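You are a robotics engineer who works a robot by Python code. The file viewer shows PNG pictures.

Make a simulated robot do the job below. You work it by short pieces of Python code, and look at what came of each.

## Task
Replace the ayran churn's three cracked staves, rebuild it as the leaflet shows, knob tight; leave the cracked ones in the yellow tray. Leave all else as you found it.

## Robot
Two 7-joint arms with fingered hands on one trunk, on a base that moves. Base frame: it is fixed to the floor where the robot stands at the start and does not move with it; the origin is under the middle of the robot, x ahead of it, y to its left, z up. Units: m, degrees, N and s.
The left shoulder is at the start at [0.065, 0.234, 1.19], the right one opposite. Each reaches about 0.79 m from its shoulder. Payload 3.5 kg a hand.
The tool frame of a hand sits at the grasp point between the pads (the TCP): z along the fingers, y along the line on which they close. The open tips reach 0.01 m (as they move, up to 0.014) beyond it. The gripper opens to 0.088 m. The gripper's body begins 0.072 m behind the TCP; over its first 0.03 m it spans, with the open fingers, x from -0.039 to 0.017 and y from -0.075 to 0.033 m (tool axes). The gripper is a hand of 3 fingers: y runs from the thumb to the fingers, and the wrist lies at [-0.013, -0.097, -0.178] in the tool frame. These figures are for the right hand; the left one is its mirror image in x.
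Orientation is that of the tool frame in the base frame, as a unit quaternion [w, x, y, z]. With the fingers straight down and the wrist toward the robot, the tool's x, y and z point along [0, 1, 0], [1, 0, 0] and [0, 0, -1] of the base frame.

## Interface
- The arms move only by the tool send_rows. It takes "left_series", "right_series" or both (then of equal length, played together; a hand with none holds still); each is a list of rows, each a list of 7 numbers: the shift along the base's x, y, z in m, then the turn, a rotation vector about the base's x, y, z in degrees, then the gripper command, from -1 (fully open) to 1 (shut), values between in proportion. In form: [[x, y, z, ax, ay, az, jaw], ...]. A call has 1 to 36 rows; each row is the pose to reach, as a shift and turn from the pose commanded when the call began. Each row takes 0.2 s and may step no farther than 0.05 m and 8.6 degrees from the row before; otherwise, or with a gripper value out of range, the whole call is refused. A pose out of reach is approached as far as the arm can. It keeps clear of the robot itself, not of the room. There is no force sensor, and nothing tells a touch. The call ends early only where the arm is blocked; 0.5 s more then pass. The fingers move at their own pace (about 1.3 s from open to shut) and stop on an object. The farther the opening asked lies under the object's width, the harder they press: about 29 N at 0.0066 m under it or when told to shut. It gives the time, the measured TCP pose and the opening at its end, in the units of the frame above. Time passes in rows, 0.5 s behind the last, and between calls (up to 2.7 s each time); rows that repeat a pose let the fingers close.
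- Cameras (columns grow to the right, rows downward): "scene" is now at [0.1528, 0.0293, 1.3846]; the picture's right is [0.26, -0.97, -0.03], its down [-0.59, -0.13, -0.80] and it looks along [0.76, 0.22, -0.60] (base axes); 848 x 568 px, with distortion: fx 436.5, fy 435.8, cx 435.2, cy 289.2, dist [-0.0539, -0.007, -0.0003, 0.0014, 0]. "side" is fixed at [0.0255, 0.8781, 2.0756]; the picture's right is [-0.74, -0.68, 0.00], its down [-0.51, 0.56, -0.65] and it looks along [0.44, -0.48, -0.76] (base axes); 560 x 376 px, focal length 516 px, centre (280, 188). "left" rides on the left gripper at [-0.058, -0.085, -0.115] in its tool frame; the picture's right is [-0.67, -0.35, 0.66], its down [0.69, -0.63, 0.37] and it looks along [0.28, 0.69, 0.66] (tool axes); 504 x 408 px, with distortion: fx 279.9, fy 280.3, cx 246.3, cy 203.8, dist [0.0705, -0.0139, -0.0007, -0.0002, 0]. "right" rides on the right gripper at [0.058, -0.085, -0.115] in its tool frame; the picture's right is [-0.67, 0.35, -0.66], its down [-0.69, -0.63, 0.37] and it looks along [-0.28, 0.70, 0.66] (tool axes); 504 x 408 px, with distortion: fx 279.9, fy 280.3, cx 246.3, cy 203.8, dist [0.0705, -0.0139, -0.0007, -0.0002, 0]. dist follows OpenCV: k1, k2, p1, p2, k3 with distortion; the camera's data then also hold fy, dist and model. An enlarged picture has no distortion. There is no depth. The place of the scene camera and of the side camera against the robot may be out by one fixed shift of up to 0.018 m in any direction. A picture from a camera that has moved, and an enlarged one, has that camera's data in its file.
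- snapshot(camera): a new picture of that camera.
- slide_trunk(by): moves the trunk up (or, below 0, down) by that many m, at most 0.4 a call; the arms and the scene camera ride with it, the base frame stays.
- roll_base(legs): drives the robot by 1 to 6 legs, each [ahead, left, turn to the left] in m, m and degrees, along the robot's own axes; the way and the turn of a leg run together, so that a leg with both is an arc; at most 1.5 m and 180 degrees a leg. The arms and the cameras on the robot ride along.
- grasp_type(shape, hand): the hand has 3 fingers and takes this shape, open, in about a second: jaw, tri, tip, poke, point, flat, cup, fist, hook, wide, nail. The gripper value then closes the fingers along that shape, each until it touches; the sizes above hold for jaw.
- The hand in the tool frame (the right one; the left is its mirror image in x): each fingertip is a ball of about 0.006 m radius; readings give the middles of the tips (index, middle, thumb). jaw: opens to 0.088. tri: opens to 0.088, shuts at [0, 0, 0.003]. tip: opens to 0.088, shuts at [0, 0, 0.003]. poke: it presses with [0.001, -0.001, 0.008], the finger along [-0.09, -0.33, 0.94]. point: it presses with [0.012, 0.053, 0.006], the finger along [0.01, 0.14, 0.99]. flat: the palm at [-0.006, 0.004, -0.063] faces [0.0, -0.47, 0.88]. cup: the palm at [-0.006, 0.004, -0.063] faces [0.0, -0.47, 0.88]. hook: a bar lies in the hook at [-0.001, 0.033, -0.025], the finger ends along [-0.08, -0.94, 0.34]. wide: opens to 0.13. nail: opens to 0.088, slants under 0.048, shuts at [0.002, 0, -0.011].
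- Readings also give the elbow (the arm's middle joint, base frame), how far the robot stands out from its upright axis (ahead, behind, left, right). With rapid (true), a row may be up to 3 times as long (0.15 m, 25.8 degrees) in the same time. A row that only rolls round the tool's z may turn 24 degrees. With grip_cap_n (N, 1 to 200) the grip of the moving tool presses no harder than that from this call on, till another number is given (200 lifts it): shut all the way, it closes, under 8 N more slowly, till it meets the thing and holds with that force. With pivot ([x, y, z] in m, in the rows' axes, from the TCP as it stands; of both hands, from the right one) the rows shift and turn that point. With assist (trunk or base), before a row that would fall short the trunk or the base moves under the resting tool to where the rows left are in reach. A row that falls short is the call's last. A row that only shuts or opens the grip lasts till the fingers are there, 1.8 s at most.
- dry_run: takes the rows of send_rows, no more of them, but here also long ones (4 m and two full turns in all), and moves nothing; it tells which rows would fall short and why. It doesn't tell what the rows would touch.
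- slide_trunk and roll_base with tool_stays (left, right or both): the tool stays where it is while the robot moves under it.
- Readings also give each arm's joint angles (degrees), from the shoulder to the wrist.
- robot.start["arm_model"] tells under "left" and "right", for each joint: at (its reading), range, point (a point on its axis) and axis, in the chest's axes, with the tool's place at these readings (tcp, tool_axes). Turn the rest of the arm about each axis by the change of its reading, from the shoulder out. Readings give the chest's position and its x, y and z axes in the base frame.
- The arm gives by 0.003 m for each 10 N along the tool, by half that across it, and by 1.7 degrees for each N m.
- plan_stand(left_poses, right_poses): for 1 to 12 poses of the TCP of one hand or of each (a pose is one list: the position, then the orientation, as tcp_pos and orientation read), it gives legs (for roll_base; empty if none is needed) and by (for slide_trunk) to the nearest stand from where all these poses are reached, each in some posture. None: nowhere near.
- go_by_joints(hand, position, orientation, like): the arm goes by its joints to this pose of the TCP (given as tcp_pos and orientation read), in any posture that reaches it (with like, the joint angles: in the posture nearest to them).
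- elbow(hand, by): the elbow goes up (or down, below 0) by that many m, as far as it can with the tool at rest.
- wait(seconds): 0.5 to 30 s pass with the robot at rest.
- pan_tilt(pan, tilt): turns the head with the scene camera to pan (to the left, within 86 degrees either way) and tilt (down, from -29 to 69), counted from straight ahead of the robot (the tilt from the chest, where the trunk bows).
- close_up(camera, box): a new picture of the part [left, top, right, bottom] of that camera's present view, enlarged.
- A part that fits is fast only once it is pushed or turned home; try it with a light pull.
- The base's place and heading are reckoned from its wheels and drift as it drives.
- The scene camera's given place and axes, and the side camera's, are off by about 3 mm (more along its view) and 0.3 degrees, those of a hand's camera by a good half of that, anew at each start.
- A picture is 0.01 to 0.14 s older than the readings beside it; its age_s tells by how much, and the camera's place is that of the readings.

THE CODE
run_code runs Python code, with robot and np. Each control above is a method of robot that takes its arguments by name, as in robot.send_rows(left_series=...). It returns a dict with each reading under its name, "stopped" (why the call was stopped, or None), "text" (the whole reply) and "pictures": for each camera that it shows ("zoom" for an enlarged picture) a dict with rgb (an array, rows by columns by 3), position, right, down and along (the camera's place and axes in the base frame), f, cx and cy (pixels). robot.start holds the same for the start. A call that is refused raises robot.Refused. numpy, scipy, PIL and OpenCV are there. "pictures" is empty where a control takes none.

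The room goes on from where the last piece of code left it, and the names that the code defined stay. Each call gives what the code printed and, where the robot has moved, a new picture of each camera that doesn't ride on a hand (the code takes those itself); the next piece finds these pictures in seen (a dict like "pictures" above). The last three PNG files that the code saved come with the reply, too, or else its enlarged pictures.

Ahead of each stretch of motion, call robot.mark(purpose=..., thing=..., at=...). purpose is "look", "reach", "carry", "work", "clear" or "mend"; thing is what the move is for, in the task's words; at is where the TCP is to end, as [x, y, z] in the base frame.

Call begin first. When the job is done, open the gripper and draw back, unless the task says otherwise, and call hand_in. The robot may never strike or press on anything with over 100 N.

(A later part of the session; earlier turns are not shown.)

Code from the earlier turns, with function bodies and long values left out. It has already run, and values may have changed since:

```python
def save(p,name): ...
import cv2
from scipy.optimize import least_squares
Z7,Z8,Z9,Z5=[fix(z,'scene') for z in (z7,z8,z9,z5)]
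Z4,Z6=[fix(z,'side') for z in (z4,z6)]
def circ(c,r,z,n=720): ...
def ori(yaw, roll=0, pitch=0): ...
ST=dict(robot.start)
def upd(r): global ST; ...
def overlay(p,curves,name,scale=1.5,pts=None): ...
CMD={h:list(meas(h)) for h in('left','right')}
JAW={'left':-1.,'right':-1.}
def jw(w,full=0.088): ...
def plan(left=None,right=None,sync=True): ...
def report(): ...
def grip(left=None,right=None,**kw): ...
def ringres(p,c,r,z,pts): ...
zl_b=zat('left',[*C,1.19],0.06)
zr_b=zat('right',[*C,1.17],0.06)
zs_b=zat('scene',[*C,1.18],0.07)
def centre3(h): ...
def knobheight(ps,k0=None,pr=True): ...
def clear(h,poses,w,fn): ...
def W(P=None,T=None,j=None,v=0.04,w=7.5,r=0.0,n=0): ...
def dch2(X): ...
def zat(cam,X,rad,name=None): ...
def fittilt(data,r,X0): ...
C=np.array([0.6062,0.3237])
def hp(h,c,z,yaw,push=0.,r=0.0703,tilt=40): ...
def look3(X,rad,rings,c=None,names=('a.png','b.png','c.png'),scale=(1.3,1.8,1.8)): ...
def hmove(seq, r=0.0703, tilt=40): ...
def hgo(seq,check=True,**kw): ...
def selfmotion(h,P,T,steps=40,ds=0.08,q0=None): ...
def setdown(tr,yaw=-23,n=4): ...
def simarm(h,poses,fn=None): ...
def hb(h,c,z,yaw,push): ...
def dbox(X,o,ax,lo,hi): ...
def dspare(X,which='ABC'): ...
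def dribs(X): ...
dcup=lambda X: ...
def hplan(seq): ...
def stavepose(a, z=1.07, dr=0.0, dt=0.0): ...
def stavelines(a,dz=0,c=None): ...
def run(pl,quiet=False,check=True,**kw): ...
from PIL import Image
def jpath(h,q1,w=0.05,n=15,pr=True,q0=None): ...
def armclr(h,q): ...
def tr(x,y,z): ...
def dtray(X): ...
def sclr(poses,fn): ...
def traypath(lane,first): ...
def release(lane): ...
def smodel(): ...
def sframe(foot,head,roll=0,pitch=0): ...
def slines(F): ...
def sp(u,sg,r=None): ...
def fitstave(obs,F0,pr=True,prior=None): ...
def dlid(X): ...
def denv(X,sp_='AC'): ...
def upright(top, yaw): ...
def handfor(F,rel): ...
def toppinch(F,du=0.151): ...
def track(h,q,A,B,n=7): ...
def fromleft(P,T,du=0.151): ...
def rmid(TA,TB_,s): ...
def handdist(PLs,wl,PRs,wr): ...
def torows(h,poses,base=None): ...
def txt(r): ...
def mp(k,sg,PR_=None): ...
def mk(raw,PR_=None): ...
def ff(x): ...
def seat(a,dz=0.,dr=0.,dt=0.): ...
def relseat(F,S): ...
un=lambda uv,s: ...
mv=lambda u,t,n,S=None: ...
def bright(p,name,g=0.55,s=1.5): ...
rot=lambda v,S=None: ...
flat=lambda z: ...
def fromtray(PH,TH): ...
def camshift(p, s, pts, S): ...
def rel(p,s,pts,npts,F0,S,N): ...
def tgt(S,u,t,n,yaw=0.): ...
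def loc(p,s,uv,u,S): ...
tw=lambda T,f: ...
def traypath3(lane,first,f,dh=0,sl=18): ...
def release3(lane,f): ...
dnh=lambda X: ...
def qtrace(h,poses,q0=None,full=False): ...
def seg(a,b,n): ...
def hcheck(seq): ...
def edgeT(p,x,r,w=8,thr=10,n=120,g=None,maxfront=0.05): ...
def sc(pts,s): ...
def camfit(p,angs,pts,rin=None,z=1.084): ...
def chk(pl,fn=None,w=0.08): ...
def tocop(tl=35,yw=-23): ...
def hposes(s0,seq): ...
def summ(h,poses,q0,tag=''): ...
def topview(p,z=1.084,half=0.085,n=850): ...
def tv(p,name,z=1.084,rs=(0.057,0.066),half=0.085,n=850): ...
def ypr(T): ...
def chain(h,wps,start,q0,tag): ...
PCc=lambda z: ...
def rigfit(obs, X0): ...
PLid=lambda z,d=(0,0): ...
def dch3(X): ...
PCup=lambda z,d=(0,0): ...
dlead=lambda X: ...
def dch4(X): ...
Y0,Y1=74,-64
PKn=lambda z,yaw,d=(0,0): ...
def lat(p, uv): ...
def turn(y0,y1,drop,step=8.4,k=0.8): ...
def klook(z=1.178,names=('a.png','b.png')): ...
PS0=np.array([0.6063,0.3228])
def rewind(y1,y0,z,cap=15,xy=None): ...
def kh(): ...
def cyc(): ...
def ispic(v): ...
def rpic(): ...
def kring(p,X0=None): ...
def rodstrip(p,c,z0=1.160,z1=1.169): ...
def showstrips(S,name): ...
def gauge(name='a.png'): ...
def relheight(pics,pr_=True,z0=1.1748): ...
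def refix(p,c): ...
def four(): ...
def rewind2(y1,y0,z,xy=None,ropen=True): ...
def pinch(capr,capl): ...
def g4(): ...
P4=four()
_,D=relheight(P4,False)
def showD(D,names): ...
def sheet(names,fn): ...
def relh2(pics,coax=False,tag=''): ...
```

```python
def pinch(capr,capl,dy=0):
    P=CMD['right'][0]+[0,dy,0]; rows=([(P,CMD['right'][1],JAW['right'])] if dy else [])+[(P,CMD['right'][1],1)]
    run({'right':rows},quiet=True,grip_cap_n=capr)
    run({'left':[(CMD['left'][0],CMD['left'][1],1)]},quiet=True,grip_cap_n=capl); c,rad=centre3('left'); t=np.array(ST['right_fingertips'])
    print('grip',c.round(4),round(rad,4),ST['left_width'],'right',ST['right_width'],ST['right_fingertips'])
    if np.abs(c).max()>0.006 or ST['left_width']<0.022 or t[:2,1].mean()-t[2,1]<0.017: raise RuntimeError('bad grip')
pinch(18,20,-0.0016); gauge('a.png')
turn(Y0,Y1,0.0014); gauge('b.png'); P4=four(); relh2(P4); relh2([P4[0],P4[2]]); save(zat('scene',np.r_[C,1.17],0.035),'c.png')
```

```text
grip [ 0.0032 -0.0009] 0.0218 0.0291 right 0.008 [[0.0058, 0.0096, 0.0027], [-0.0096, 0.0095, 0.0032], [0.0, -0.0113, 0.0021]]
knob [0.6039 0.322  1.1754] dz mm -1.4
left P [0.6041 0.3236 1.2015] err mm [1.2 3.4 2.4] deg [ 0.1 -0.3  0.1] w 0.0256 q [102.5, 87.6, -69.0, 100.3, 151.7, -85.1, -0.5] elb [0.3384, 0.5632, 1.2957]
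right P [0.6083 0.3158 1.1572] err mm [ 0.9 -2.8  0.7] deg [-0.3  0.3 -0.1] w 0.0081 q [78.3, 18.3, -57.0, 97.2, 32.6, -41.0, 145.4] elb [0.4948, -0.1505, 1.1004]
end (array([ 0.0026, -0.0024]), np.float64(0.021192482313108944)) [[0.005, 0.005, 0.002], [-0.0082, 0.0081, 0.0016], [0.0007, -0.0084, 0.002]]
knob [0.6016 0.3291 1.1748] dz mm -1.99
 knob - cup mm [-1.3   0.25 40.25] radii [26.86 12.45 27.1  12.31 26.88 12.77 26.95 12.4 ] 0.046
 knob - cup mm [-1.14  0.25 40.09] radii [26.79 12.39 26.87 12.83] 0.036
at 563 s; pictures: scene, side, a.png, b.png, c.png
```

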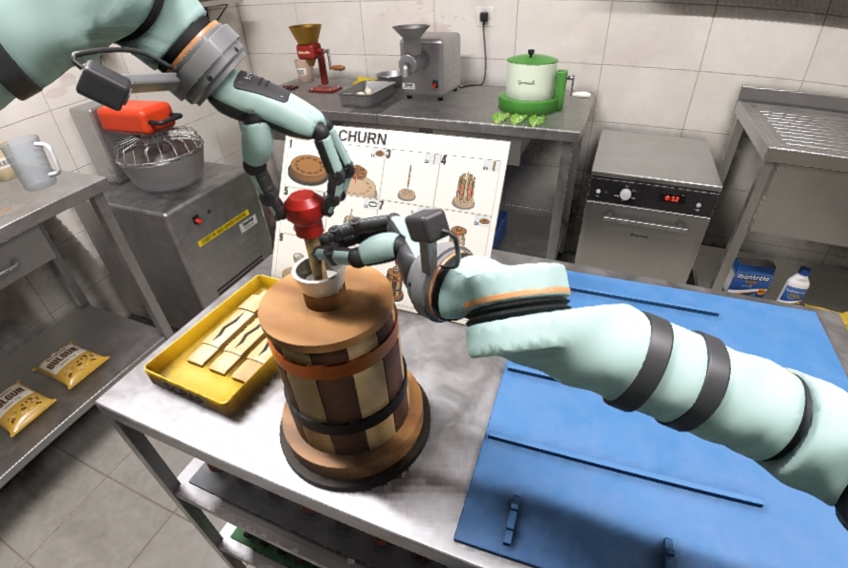

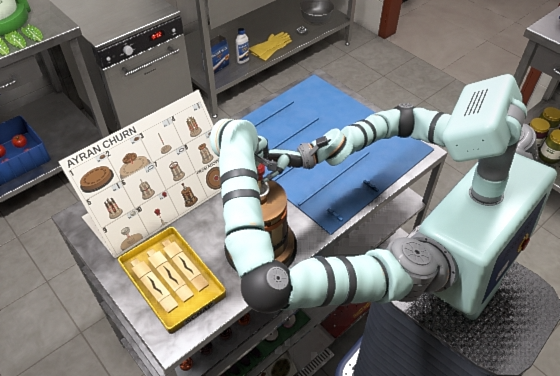

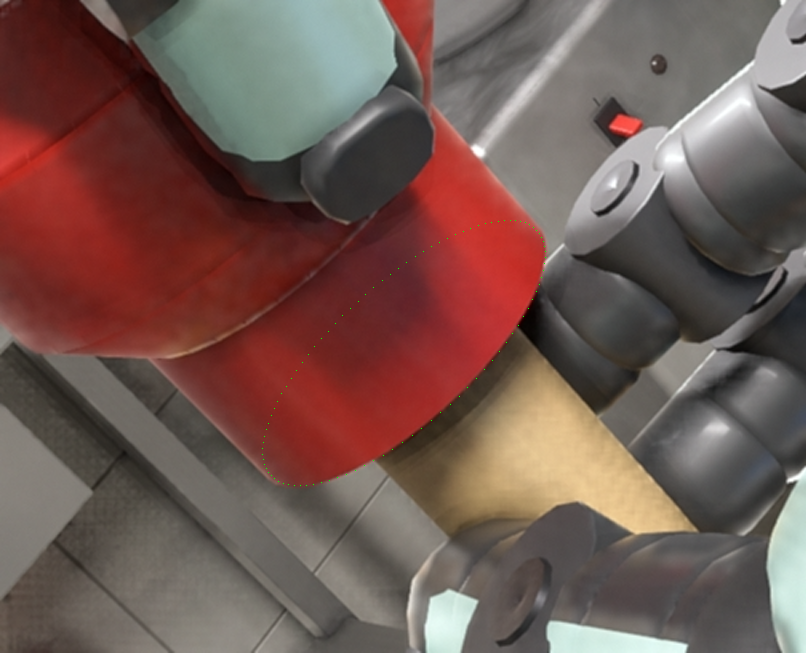

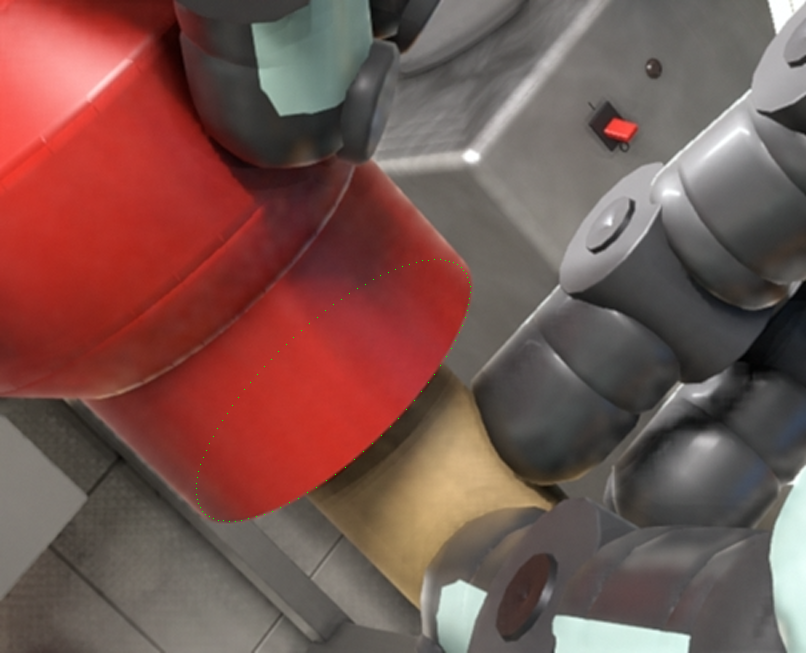

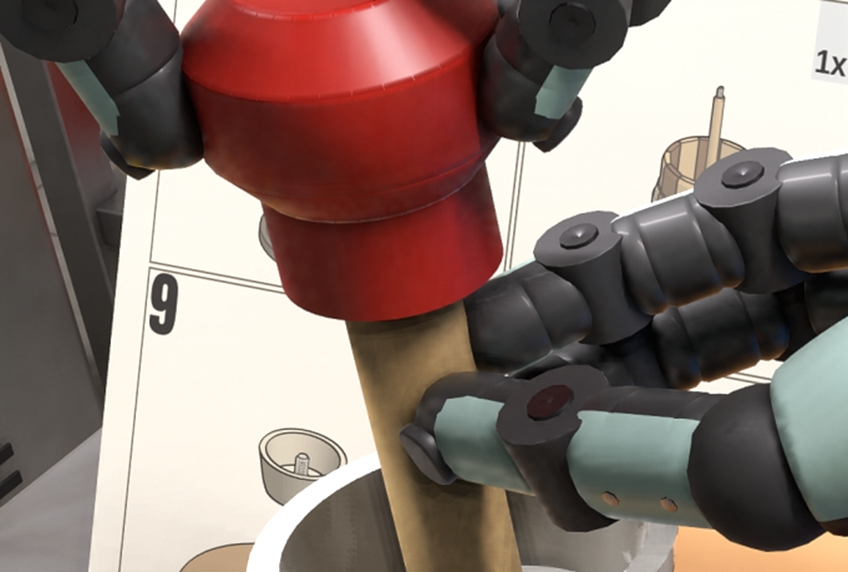

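```python
robot.mark(purpose='mend',thing='red knob',at=[float(C[0]),float(C[1]),1.2])
rewind2(Y1,Y0,1.2003,xy=PS0+[0.0012,-0.0008])
P4=four(); relh2(P4); relh2([P4[0],P4[3]]); relh2([P4[0],P4[2]]); gauge('a.png')
zs=zat('scene',np.r_[C,1.06],0.16); overlay(zs,[circ(C,0.0695,1.0943,200),circ(C,0.0703,1.065,150),circ(C,0.074,0.978,150),circ(C,0.09,0.919,150),circ(C,0.0269,1.1343,60)],'b.png',1.4)
```

```text
left P [0.6063 0.3233 1.2015] err mm [-1.2  1.3  1.2] deg [0.  0.  0.1] w 0.0486 q [147.4, 60.4, -121.4, 102.0, 148.3, -122.3, 167.1] elb [0.3656, 0.4355, 1.4224]
right P [0.6071 0.3184 1.1566] err mm [-0.3 -0.2  0.1] deg [-0.4  0.2  0.1] w 0.0237 q [78.6, 17.8, -57.0, 96.9, 32.6, -41.1, 145.4] elb [0.4936, -0.1488, 1.0998]
 knob - cup mm [ 0.12  0.36 40.4 ] radii [26.79 12.71 26.94 12.64 26.99 12.78 27.16 12.71] 0.039
 knob - cup mm [ 0.21  0.35 40.43] radii [26.78 12.74 27.17 12.77] 0.033
 knob - cup mm [ 0.1   0.24 40.47] radii [26.76 12.7  26.96 12.74] 0.039
knob [0.6038 0.3259 1.1753] dz mm -1.49
at 567 s; pictures: scene, side, a.png, b.png
```

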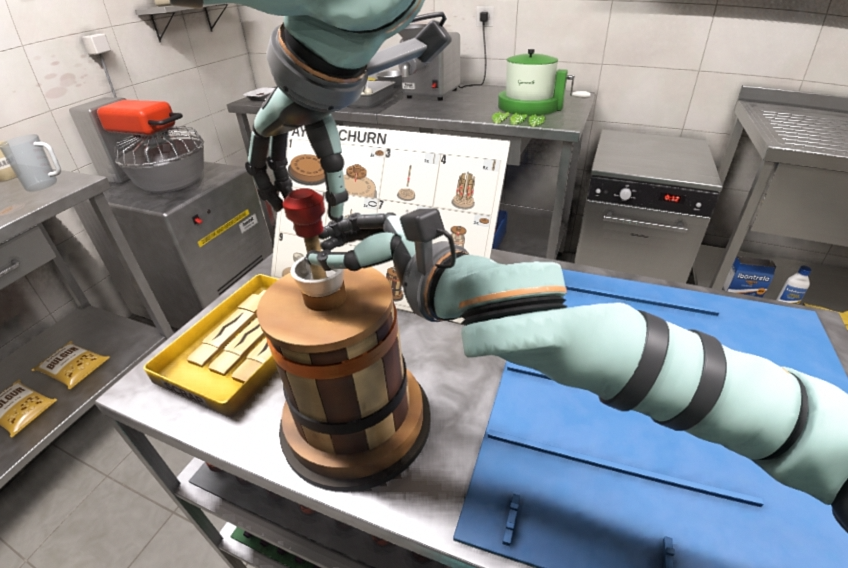

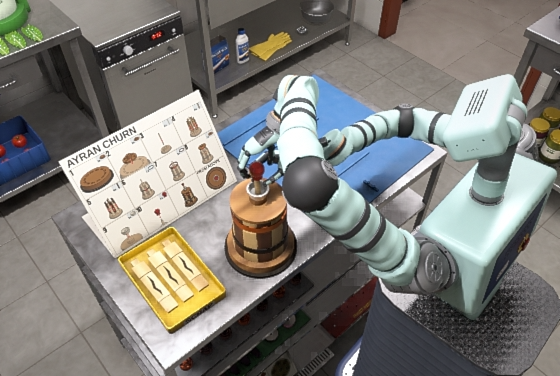

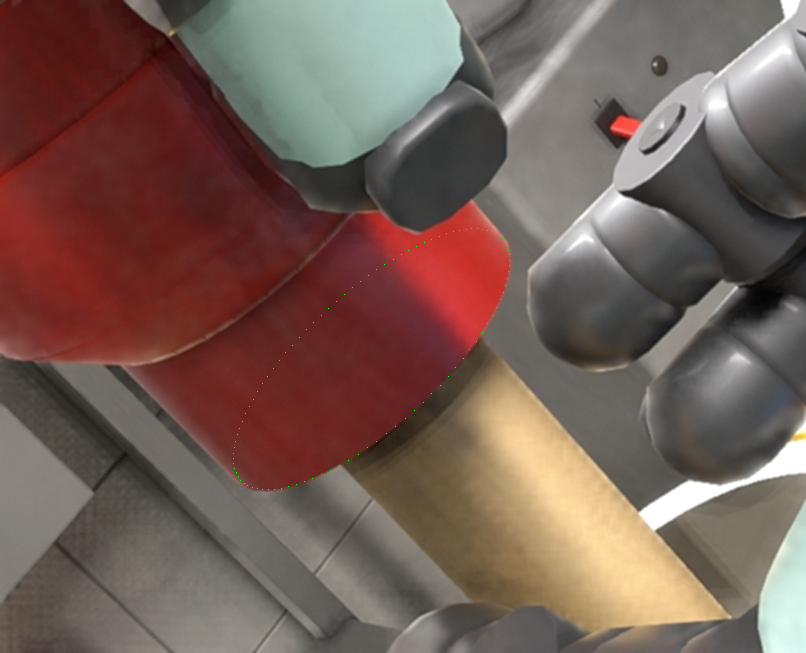

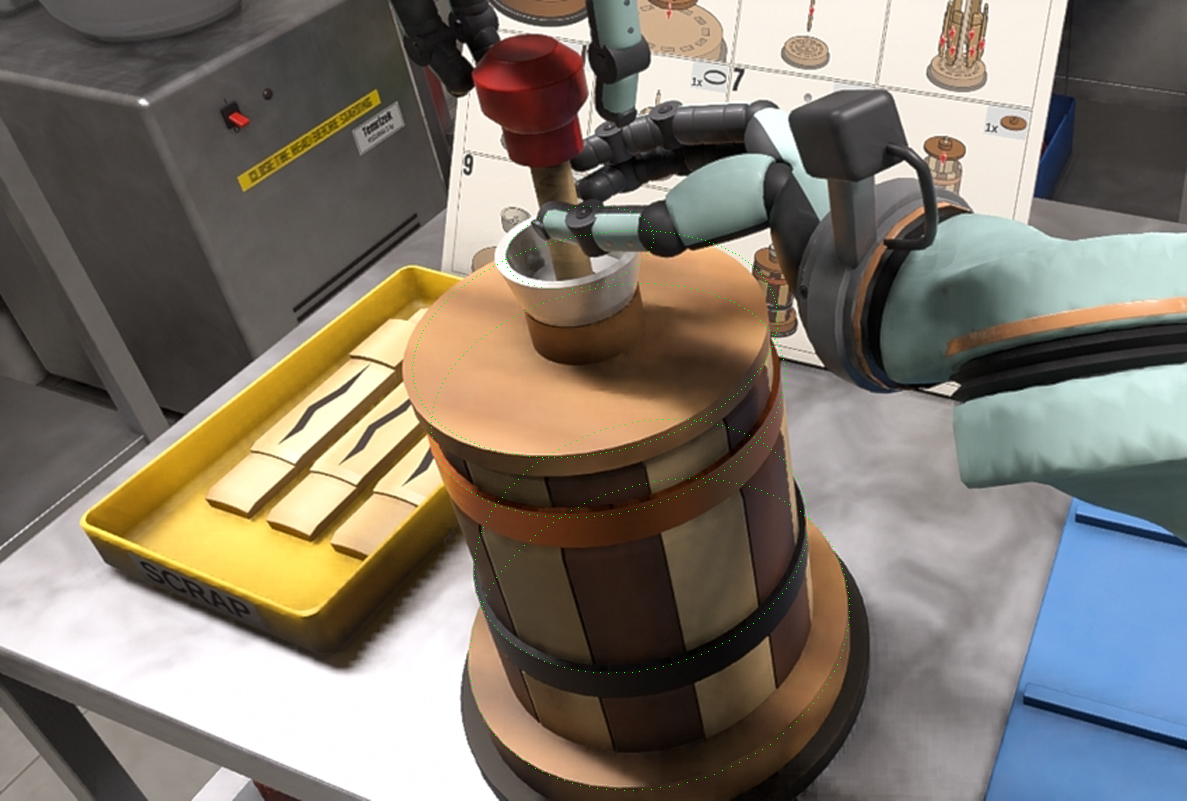

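```python
robot.mark(purpose='work',thing='red knob',at=[float(C[0]),float(C[1]),1.2])
P=CMD['left'][0]+[0.0003,-0.001,0]
run({'left':[(P,CMD['left'][1],JAW['left']),(P,CMD['left'][1],1)]},grip_cap_n=18); print(centre3('left'))
gauge('a.png'); P4=four(); relh2(P4)
zs=zat('scene',np.r_[C,1.11],0.10); overlay(zs,[circ(C,0.0695,1.0943,200),circ(C,0.0703,1.065,150),circ(C,0.0269,1.1343,60),circ(C,0.0126,1.1745,60)],'b.png',1.4)
```

```text
left P [0.6078 0.3217 1.2005] err mm [0.  0.7 0.2] deg [0.1 0.1 0. ] w 0.0324 q [147.2, 60.2, -121.3, 101.9, 148.2, -122.2, 167.0] elb [0.3646, 0.4338, 1.4231]
right P [0.6075 0.3181 1.1564] err mm [ 0.1 -0.5 -0.1] deg [-0.3  0.1  0.2] w 0.0237 q [78.6, 17.8, -57.0, 96.9, 32.5, -41.1, 145.4] elb [0.4936, -0.1488, 1.0998]
(array([0.0033, 0.0008]), np.float64(0.02220987174257802))
knob [0.603  0.3233 1.1753] dz mm -1.5
 knob - cup mm [-0.89 -1.92 40.75] radii [26.81 12.53 27.01 12.44 26.93 12.69 27.16 12.49] 0.048
at 568 s; pictures: scene, side, a.png, b.png
```

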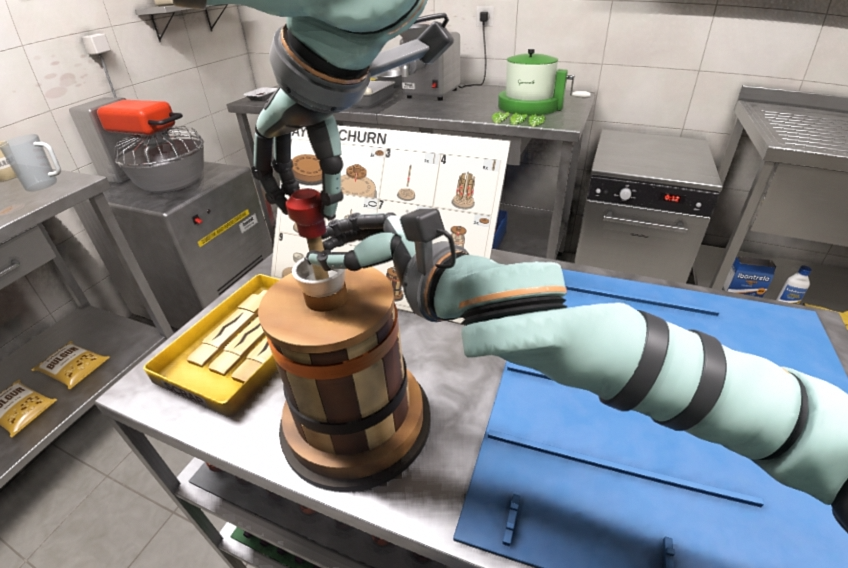

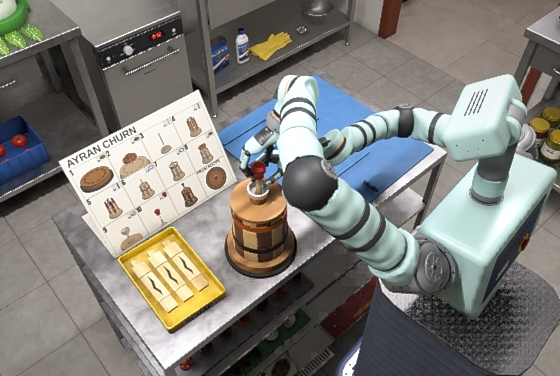

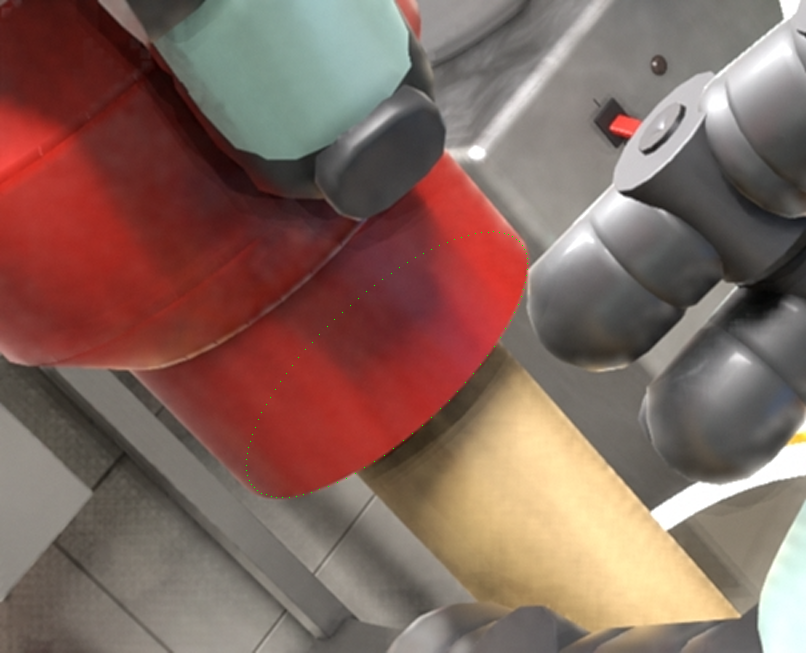

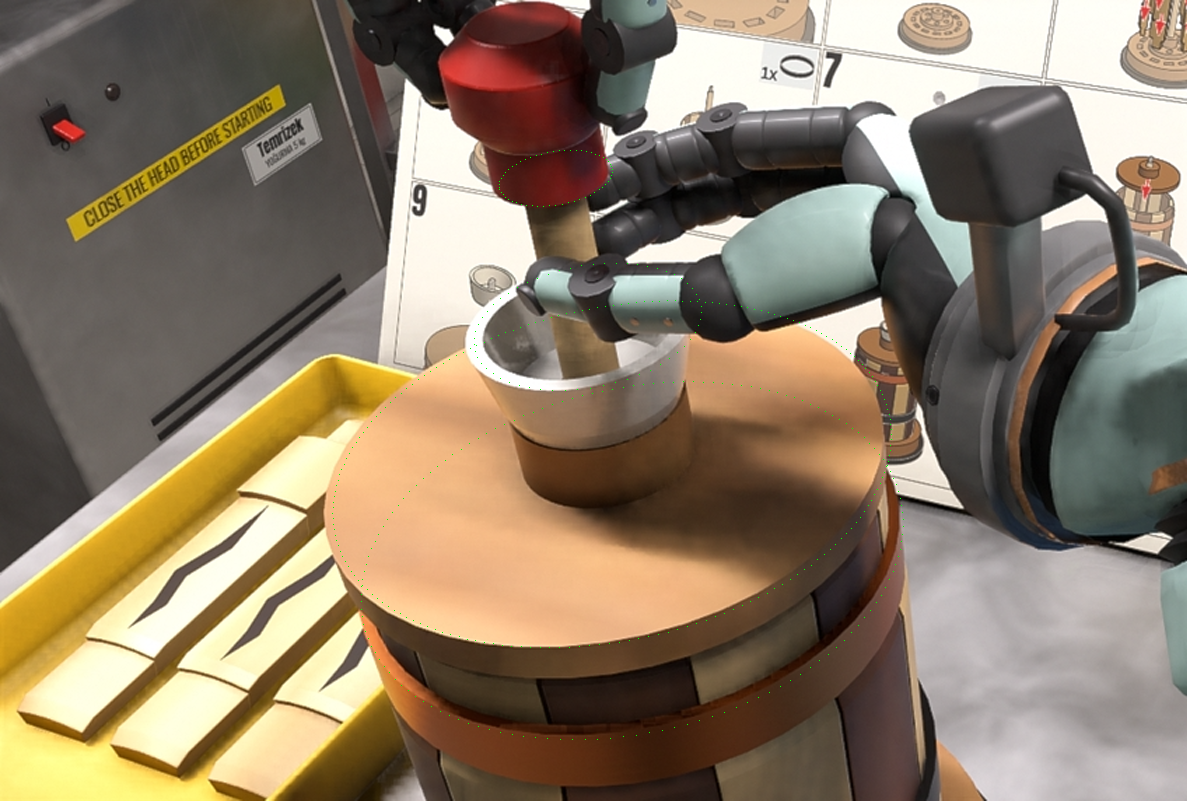

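```python
def turn2(y0,y1,drop,step=14,c=(0.002,-0.0008)):
    n=int(np.ceil(abs(y1-y0)/step)); c=np.r_[c,0]; pv=CMD['left'][0]+CMD['left'][1]@c; out=[]
    for i in range(n):
        T=ori(y0+(y1-y0)*(i+1)/n); out.append((pv-T@c-[0,0,drop*(i+1)/n],T,1))
    r=upd(robot.send_rows(left_series=torows('left',out),rapid=True)); CMD['left']=[out[-1][0].copy(),out[-1][1].copy()]; JAW['left']=1
    print(r['stopped'],'short' in r['text']); report(); print('end',centre3('left'),ST['right_fingertips'])
P=CMD['right'][0]+[0,0.0033,0]
run({'right':[(P,CMD['right'][1],JAW['right']),(P,CMD['right'][1],1)]},grip_cap_n=14); print(ST['right_fingertips'],centre3('left'),ST['left_width']); gauge('a.png')
turn2(Y0,Y1,0.0014); gauge('b.png'); P4=four(); relh2(P4); relh2([P4[0],P4[2]]); save(zat('scene',np.r_[C,1.17],0.035),'c.png')
```

```text
left P [0.6076 0.3218 1.2009] err mm [-0.2  0.8  0.6] deg [0.1 0.1 0. ] w 0.0298 q [147.3, 60.2, -121.3, 101.8, 148.3, -122.2, 167.0] elb [0.3642, 0.434, 1.4264]
right P [0.6072 0.3228 1.1568] err mm [-0.2  0.9  0.3] deg [-0.4  0.2  0.1] w 0.0121 q [78.8, 17.0, -57.0, 96.0, 32.4, -41.0, 145.2] elb [0.4956, -0.1437, 1.0982]
[[0.0046, 0.0074, 0.0034], [-0.0087, 0.009, 0.0028], [-0.0003, -0.0142, 0.002]] (array([ 0.0056, -0.0003]), np.float64(0.021664770992067053)) 0.0298
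knob [0.6022 0.3191 1.1753] dz mm -1.47
None False
left P [0.6035 0.3175 1.2004] err mm [-0.7 -1.7  1.5] deg [-0.3 -0.5 -0.1] w 0.0283 q [107.9, 87.8, -75.7, 100.8, 152.5, -82.0, -2.4] elb [0.3376, 0.5649, 1.3025]
right P [0.6069 0.3266 1.1565] err mm [-0.5  4.7  0. ] deg [-0.4  0.2  0.1] w 0.0052 q [79.0, 16.6, -57.0, 95.7, 32.3, -41.2, 145.4] elb [0.497, -0.1424, 1.1011]
end (array([0.0022, 0.0032]), np.float64(0.020828394952848737)) [[0.0047, 0.0017, 0.0022], [-0.0089, 0.003, 0.0014], [-0.0003, -0.0075, 0.0006]]
knob [0.6051 0.3064 1.1766] dz mm -0.14
 knob - cup mm [-1.47 -1.5  41.62] radii [29.96 13.11 54.51 -1.63 22.31 10.65] 0.056
 knob - cup mm [-1.43 -1.44 40.18] radii [28.92 12.66 21.53 10.28] 0.07
at 573 s; pictures: scene, side, a.png, b.png, c.png
```

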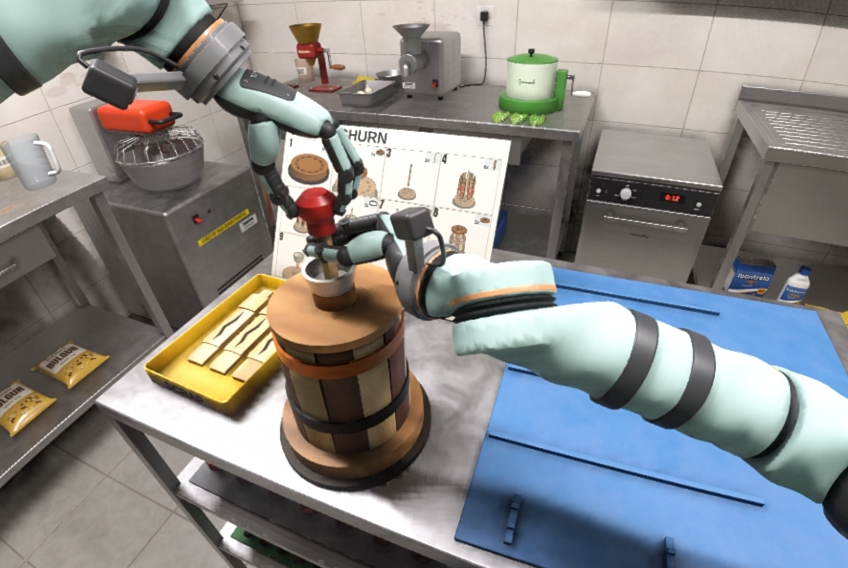

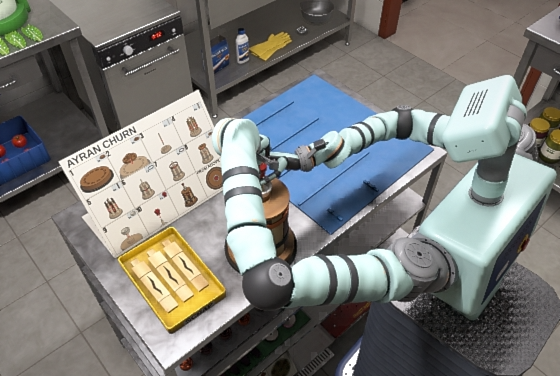

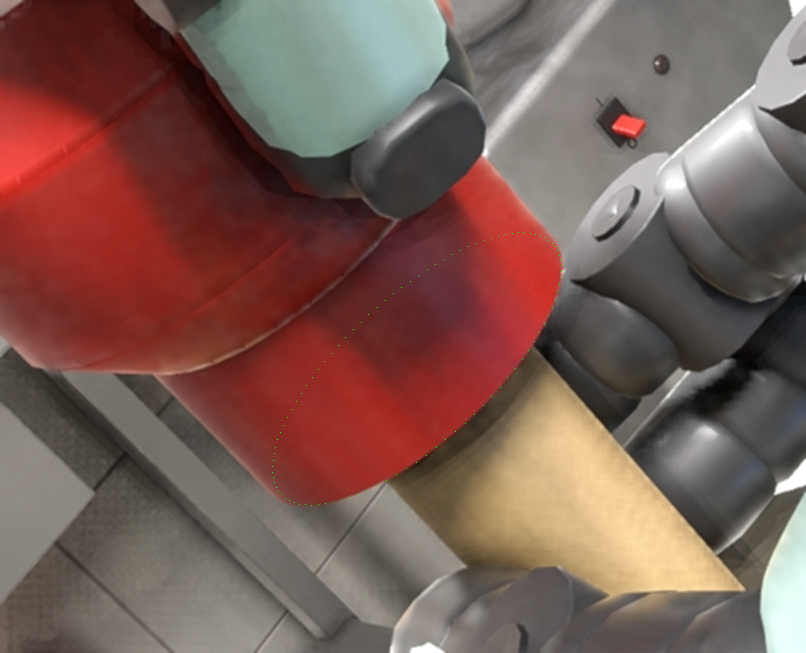

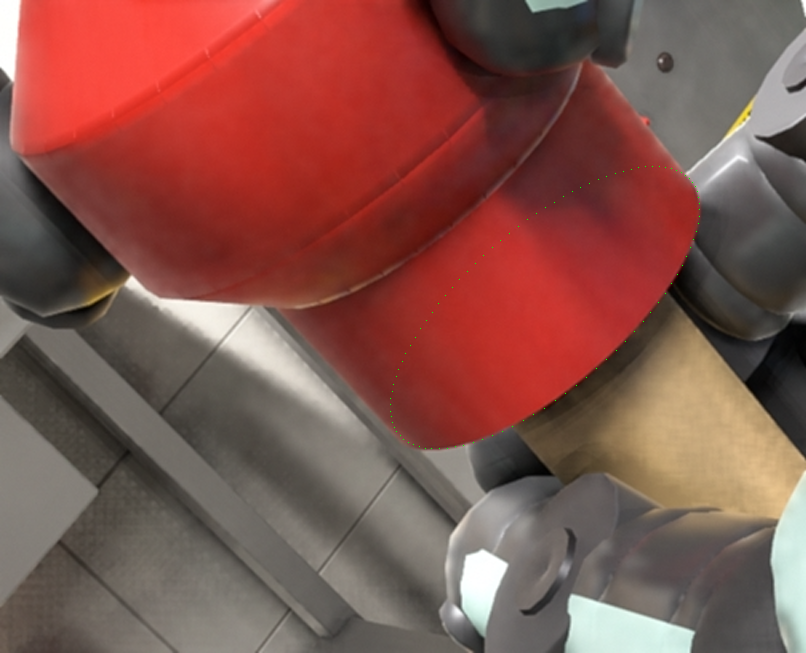

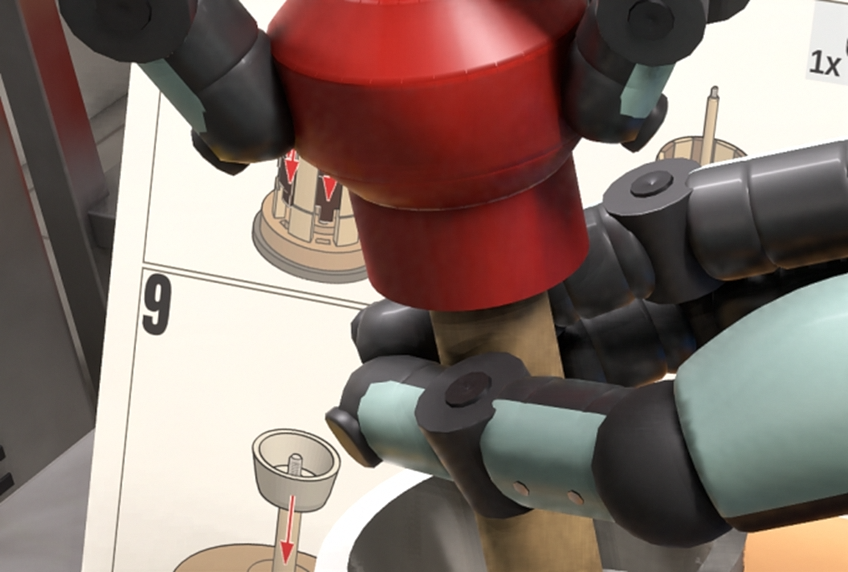

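```python
robot.mark(purpose='mend',thing='red knob',at=[float(C[0]),float(C[1]),1.2])
grip(right=jw(0.026)); print(centre3('left'))
zs=zat('scene',np.r_[C,1.06],0.16); overlay(zs,[circ(C,0.0695,1.0943,200),circ(C,0.0703,1.065,150),circ(C,0.074,0.978,150),circ(C,0.09,0.919,150),circ(C,0.0269,1.1343,60),circ(C,0.0126,1.1745,60)],'b.png',1.4)
P4=four(); gauge('a.png')
try: relh2(P4); relh2([P4[0],P4[2]])
except Exception as e: print(e)
```

```text
left P [0.6038 0.318  1.1994] err mm [-0.4 -1.2  0.5] deg [-0.2 -0.3 -0.1] w 0.0294 q [107.9, 87.8, -75.9, 100.4, 152.9, -82.7, -2.5] elb [0.3383, 0.5615, 1.3051]
right P [0.6071 0.3222 1.1561] err mm [-0.3  0.3 -0.4] deg [-0.4  0.2  0.1] w 0.0253 q [78.9, 17.1, -57.0, 96.1, 32.5, -41.0, 145.2] elb [0.4949, -0.1445, 1.0979]
(array([ 0.0054, -0.0005]), np.float64(0.021692492893583184))
knob [0.6046 0.3154 1.1763] dz mm -0.46
 knob - cup mm [ 1.71  0.58 40.85] radii [26.8  12.84 26.96 12.63 26.98 12.96 27.16 12.89] 0.044
 knob - cup mm [ 1.86  0.57 40.82] radii [26.76 12.85 26.99 13.07] 0.035
at 574 s; pictures: scene, side, b.png, a.png
```

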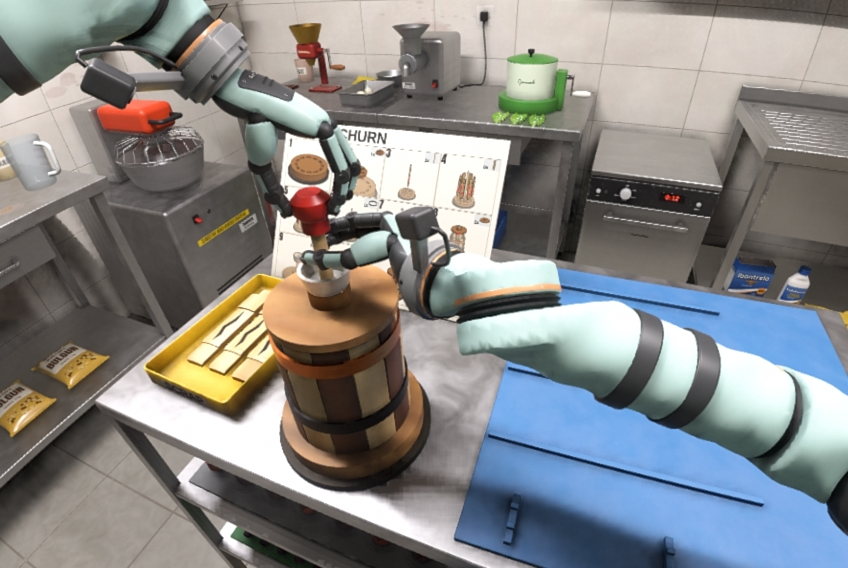

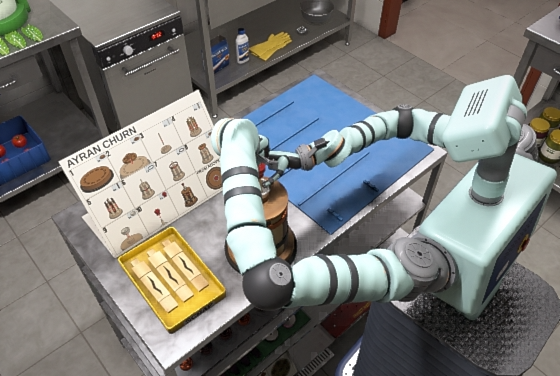

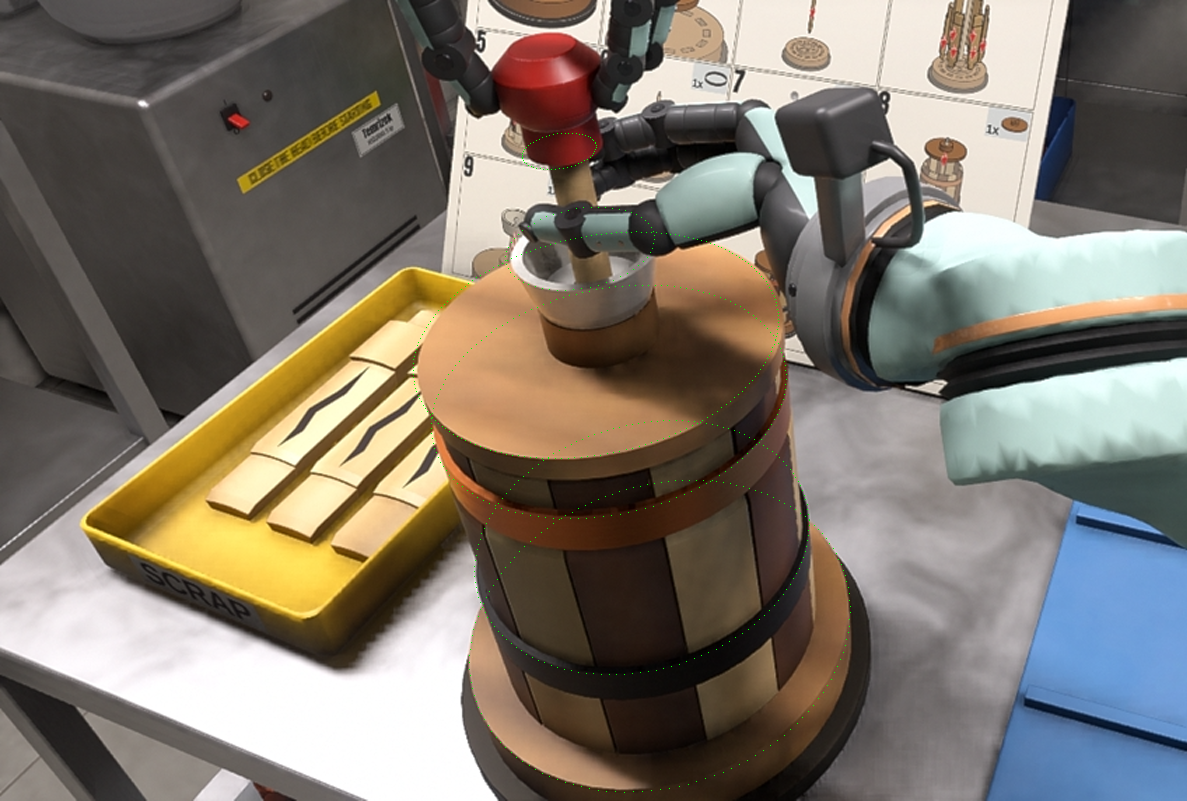

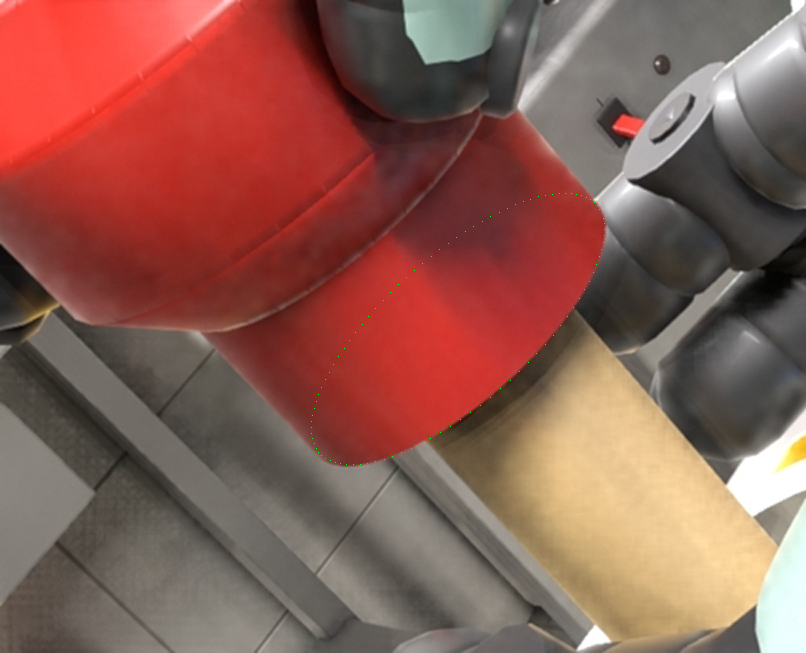

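```python
grip(left=jw(0.05))
P4=four(); relh2(P4); relh2([P4[0],P4[2]]); relh2([P4[0],P4[1],P4[2]]); gauge('a.png')
_,D=relheight(P4,False); showD(D,('b.png',None,'c.png',None))
```

```text
left P [0.604  0.3179 1.1989] err mm [-0.2 -1.3  0. ] deg [-0.2 -0.3  0. ] w 0.0491 q [107.9, 87.8, -75.9, 100.5, 152.9, -82.5, -2.4] elb [0.3383, 0.5615, 1.3051]
right P [0.6073 0.3221 1.1561] err mm [-0.1  0.2 -0.4] deg [-0.4  0.2  0.1] w 0.0253 q [78.9, 17.2, -57.0, 96.1, 32.5, -41.0, 145.3] elb [0.4949, -0.1445, 1.0979]
 knob - cup mm [ 1.19  0.82 40.78] radii [26.81 12.8  26.87 12.52 26.79 13.09 27.18 12.98] 0.049
 knob - cup mm [ 1.39  0.78 40.74] radii [26.74 12.81 26.97 13.18] 0.047
 knob - cup mm [ 1.18  0.85 40.71] radii [26.83 12.77 26.85 12.5  26.7  13.06] 0.053
knob [0.604  0.3162 1.176 ] dz mm -0.75
at 576 s; pictures: scene, side, a.png, b.png, c.png
```

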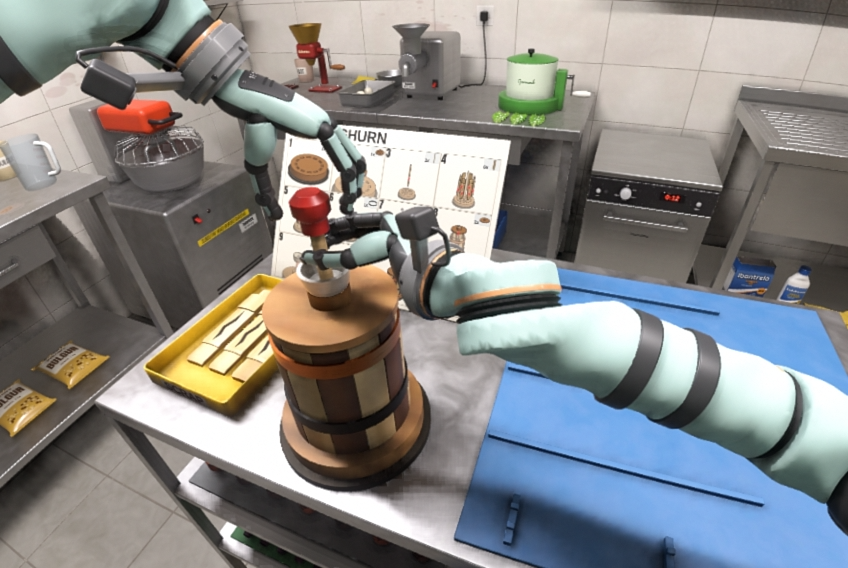

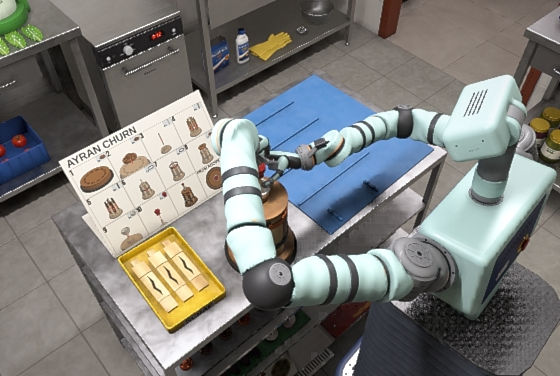

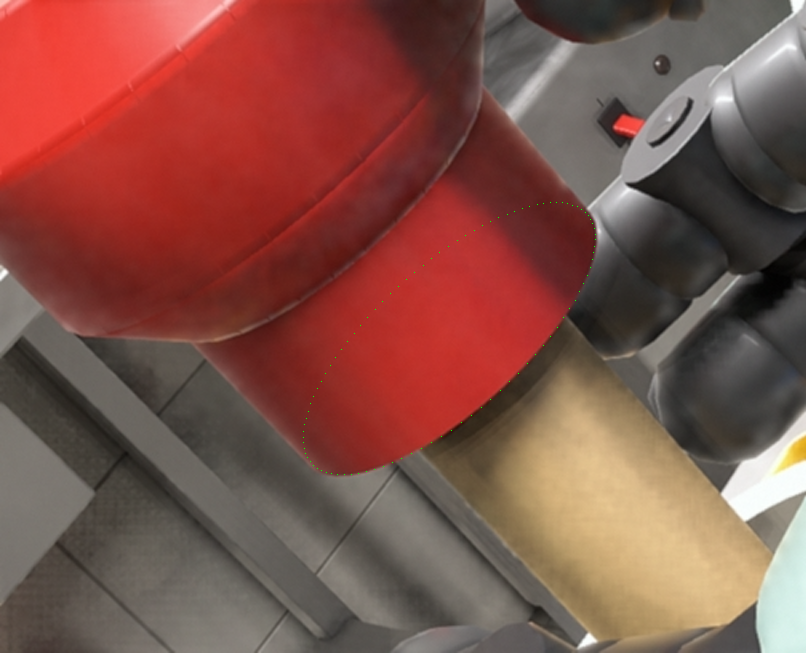

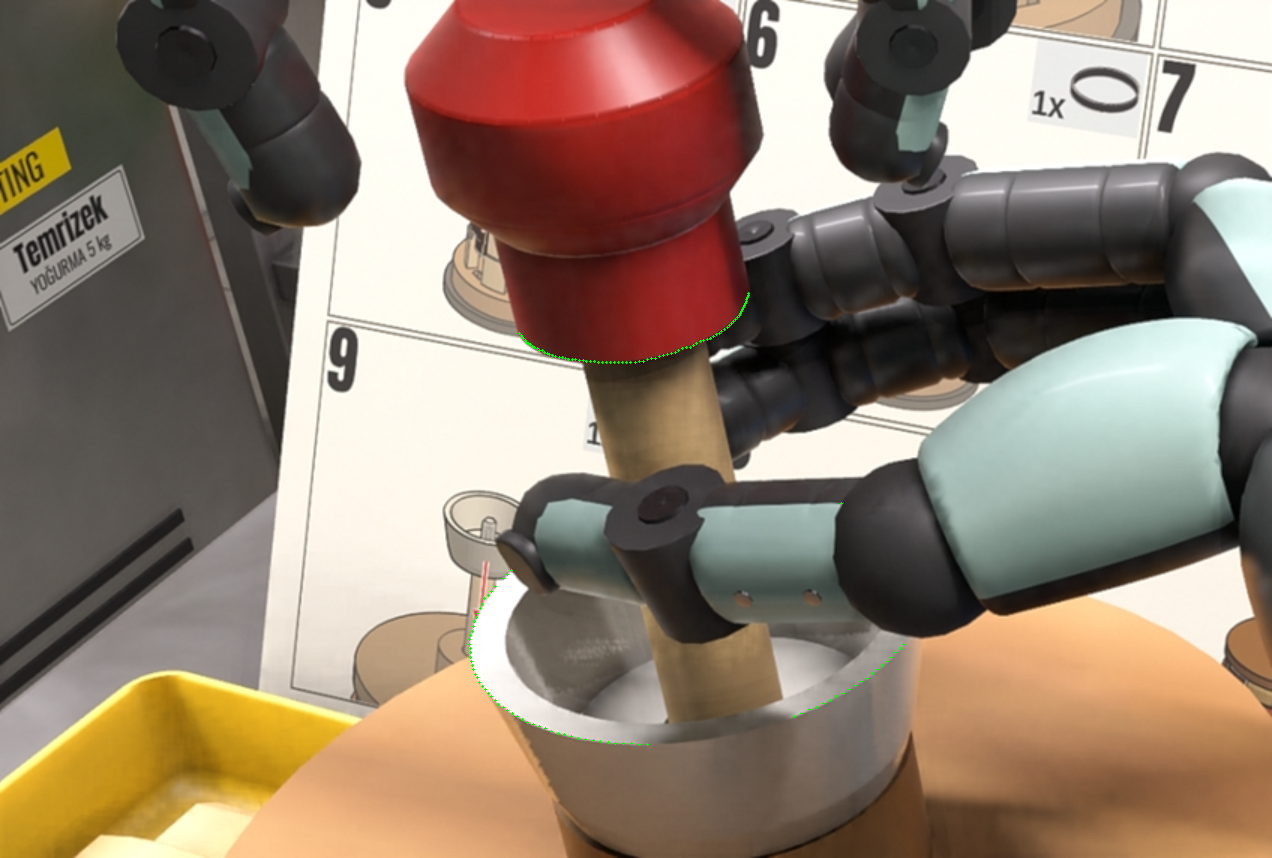

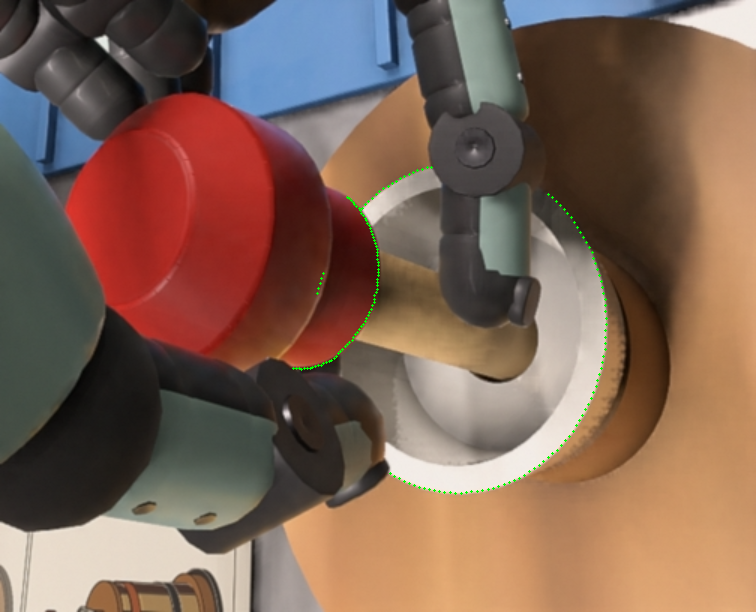

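```python
PR_HOLD=CMD['right'][0].copy()
Rr=[W(PR_HOLD+[0.004,-0.075,0.0],None,jw(0.03),r=0.02,v=0.025),W([0.622,0.222,1.0995],v=0.02)]
pl=plan(None,Rr); chk(pl,dch4,0.03); print([clear('right',[p],0.027,dch4) for p in pl['right']])
robot.mark(purpose='look',thing='red knob',at=[0.622,0.222,1.0995])
run(pl)
zg=zat('right',np.r_[C,1.174],0.02); print(zg['position'],zg['f']); bright(zg,'a.png',0.7,2)
```

```text
7 ['every row is in reach']
right end [ 67.  33. -58. 106.  30. -29. 139.] [ 0.47 -0.24  1.07] min [ 67.  21. -58.  99.  30. -40. 139.] max [ 77.  33. -56. 107.  35. -29. 145.] err 0.0 arm 0.127 hand 0.023
[0.006, 0.018, 0.035, 0.037, 0.027, 0.023, 0.026]
left P [0.6049 0.3193 1.2004] err mm [0.7 0.1 1.5] deg [-0.2 -0.3  0. ] w 0.0493 q [107.7, 87.8, -75.9, 100.4, 152.8, -82.5, -2.7] elb [0.3383, 0.5615, 1.3051]
right P [0.6215 0.2217 1.0989] err mm [-0.5 -0.3 -0.6] deg [-0.3  0.1  0.2] w 0.0278 q [66.9, 32.9, -57.7, 106.7, 30.3, -30.3, 139.3] elb [0.4729, -0.2411, 1.0676]
[0.5545 0.1042 1.1767] 2339.0
at 577 s; pictures: scene, side, a.png
```

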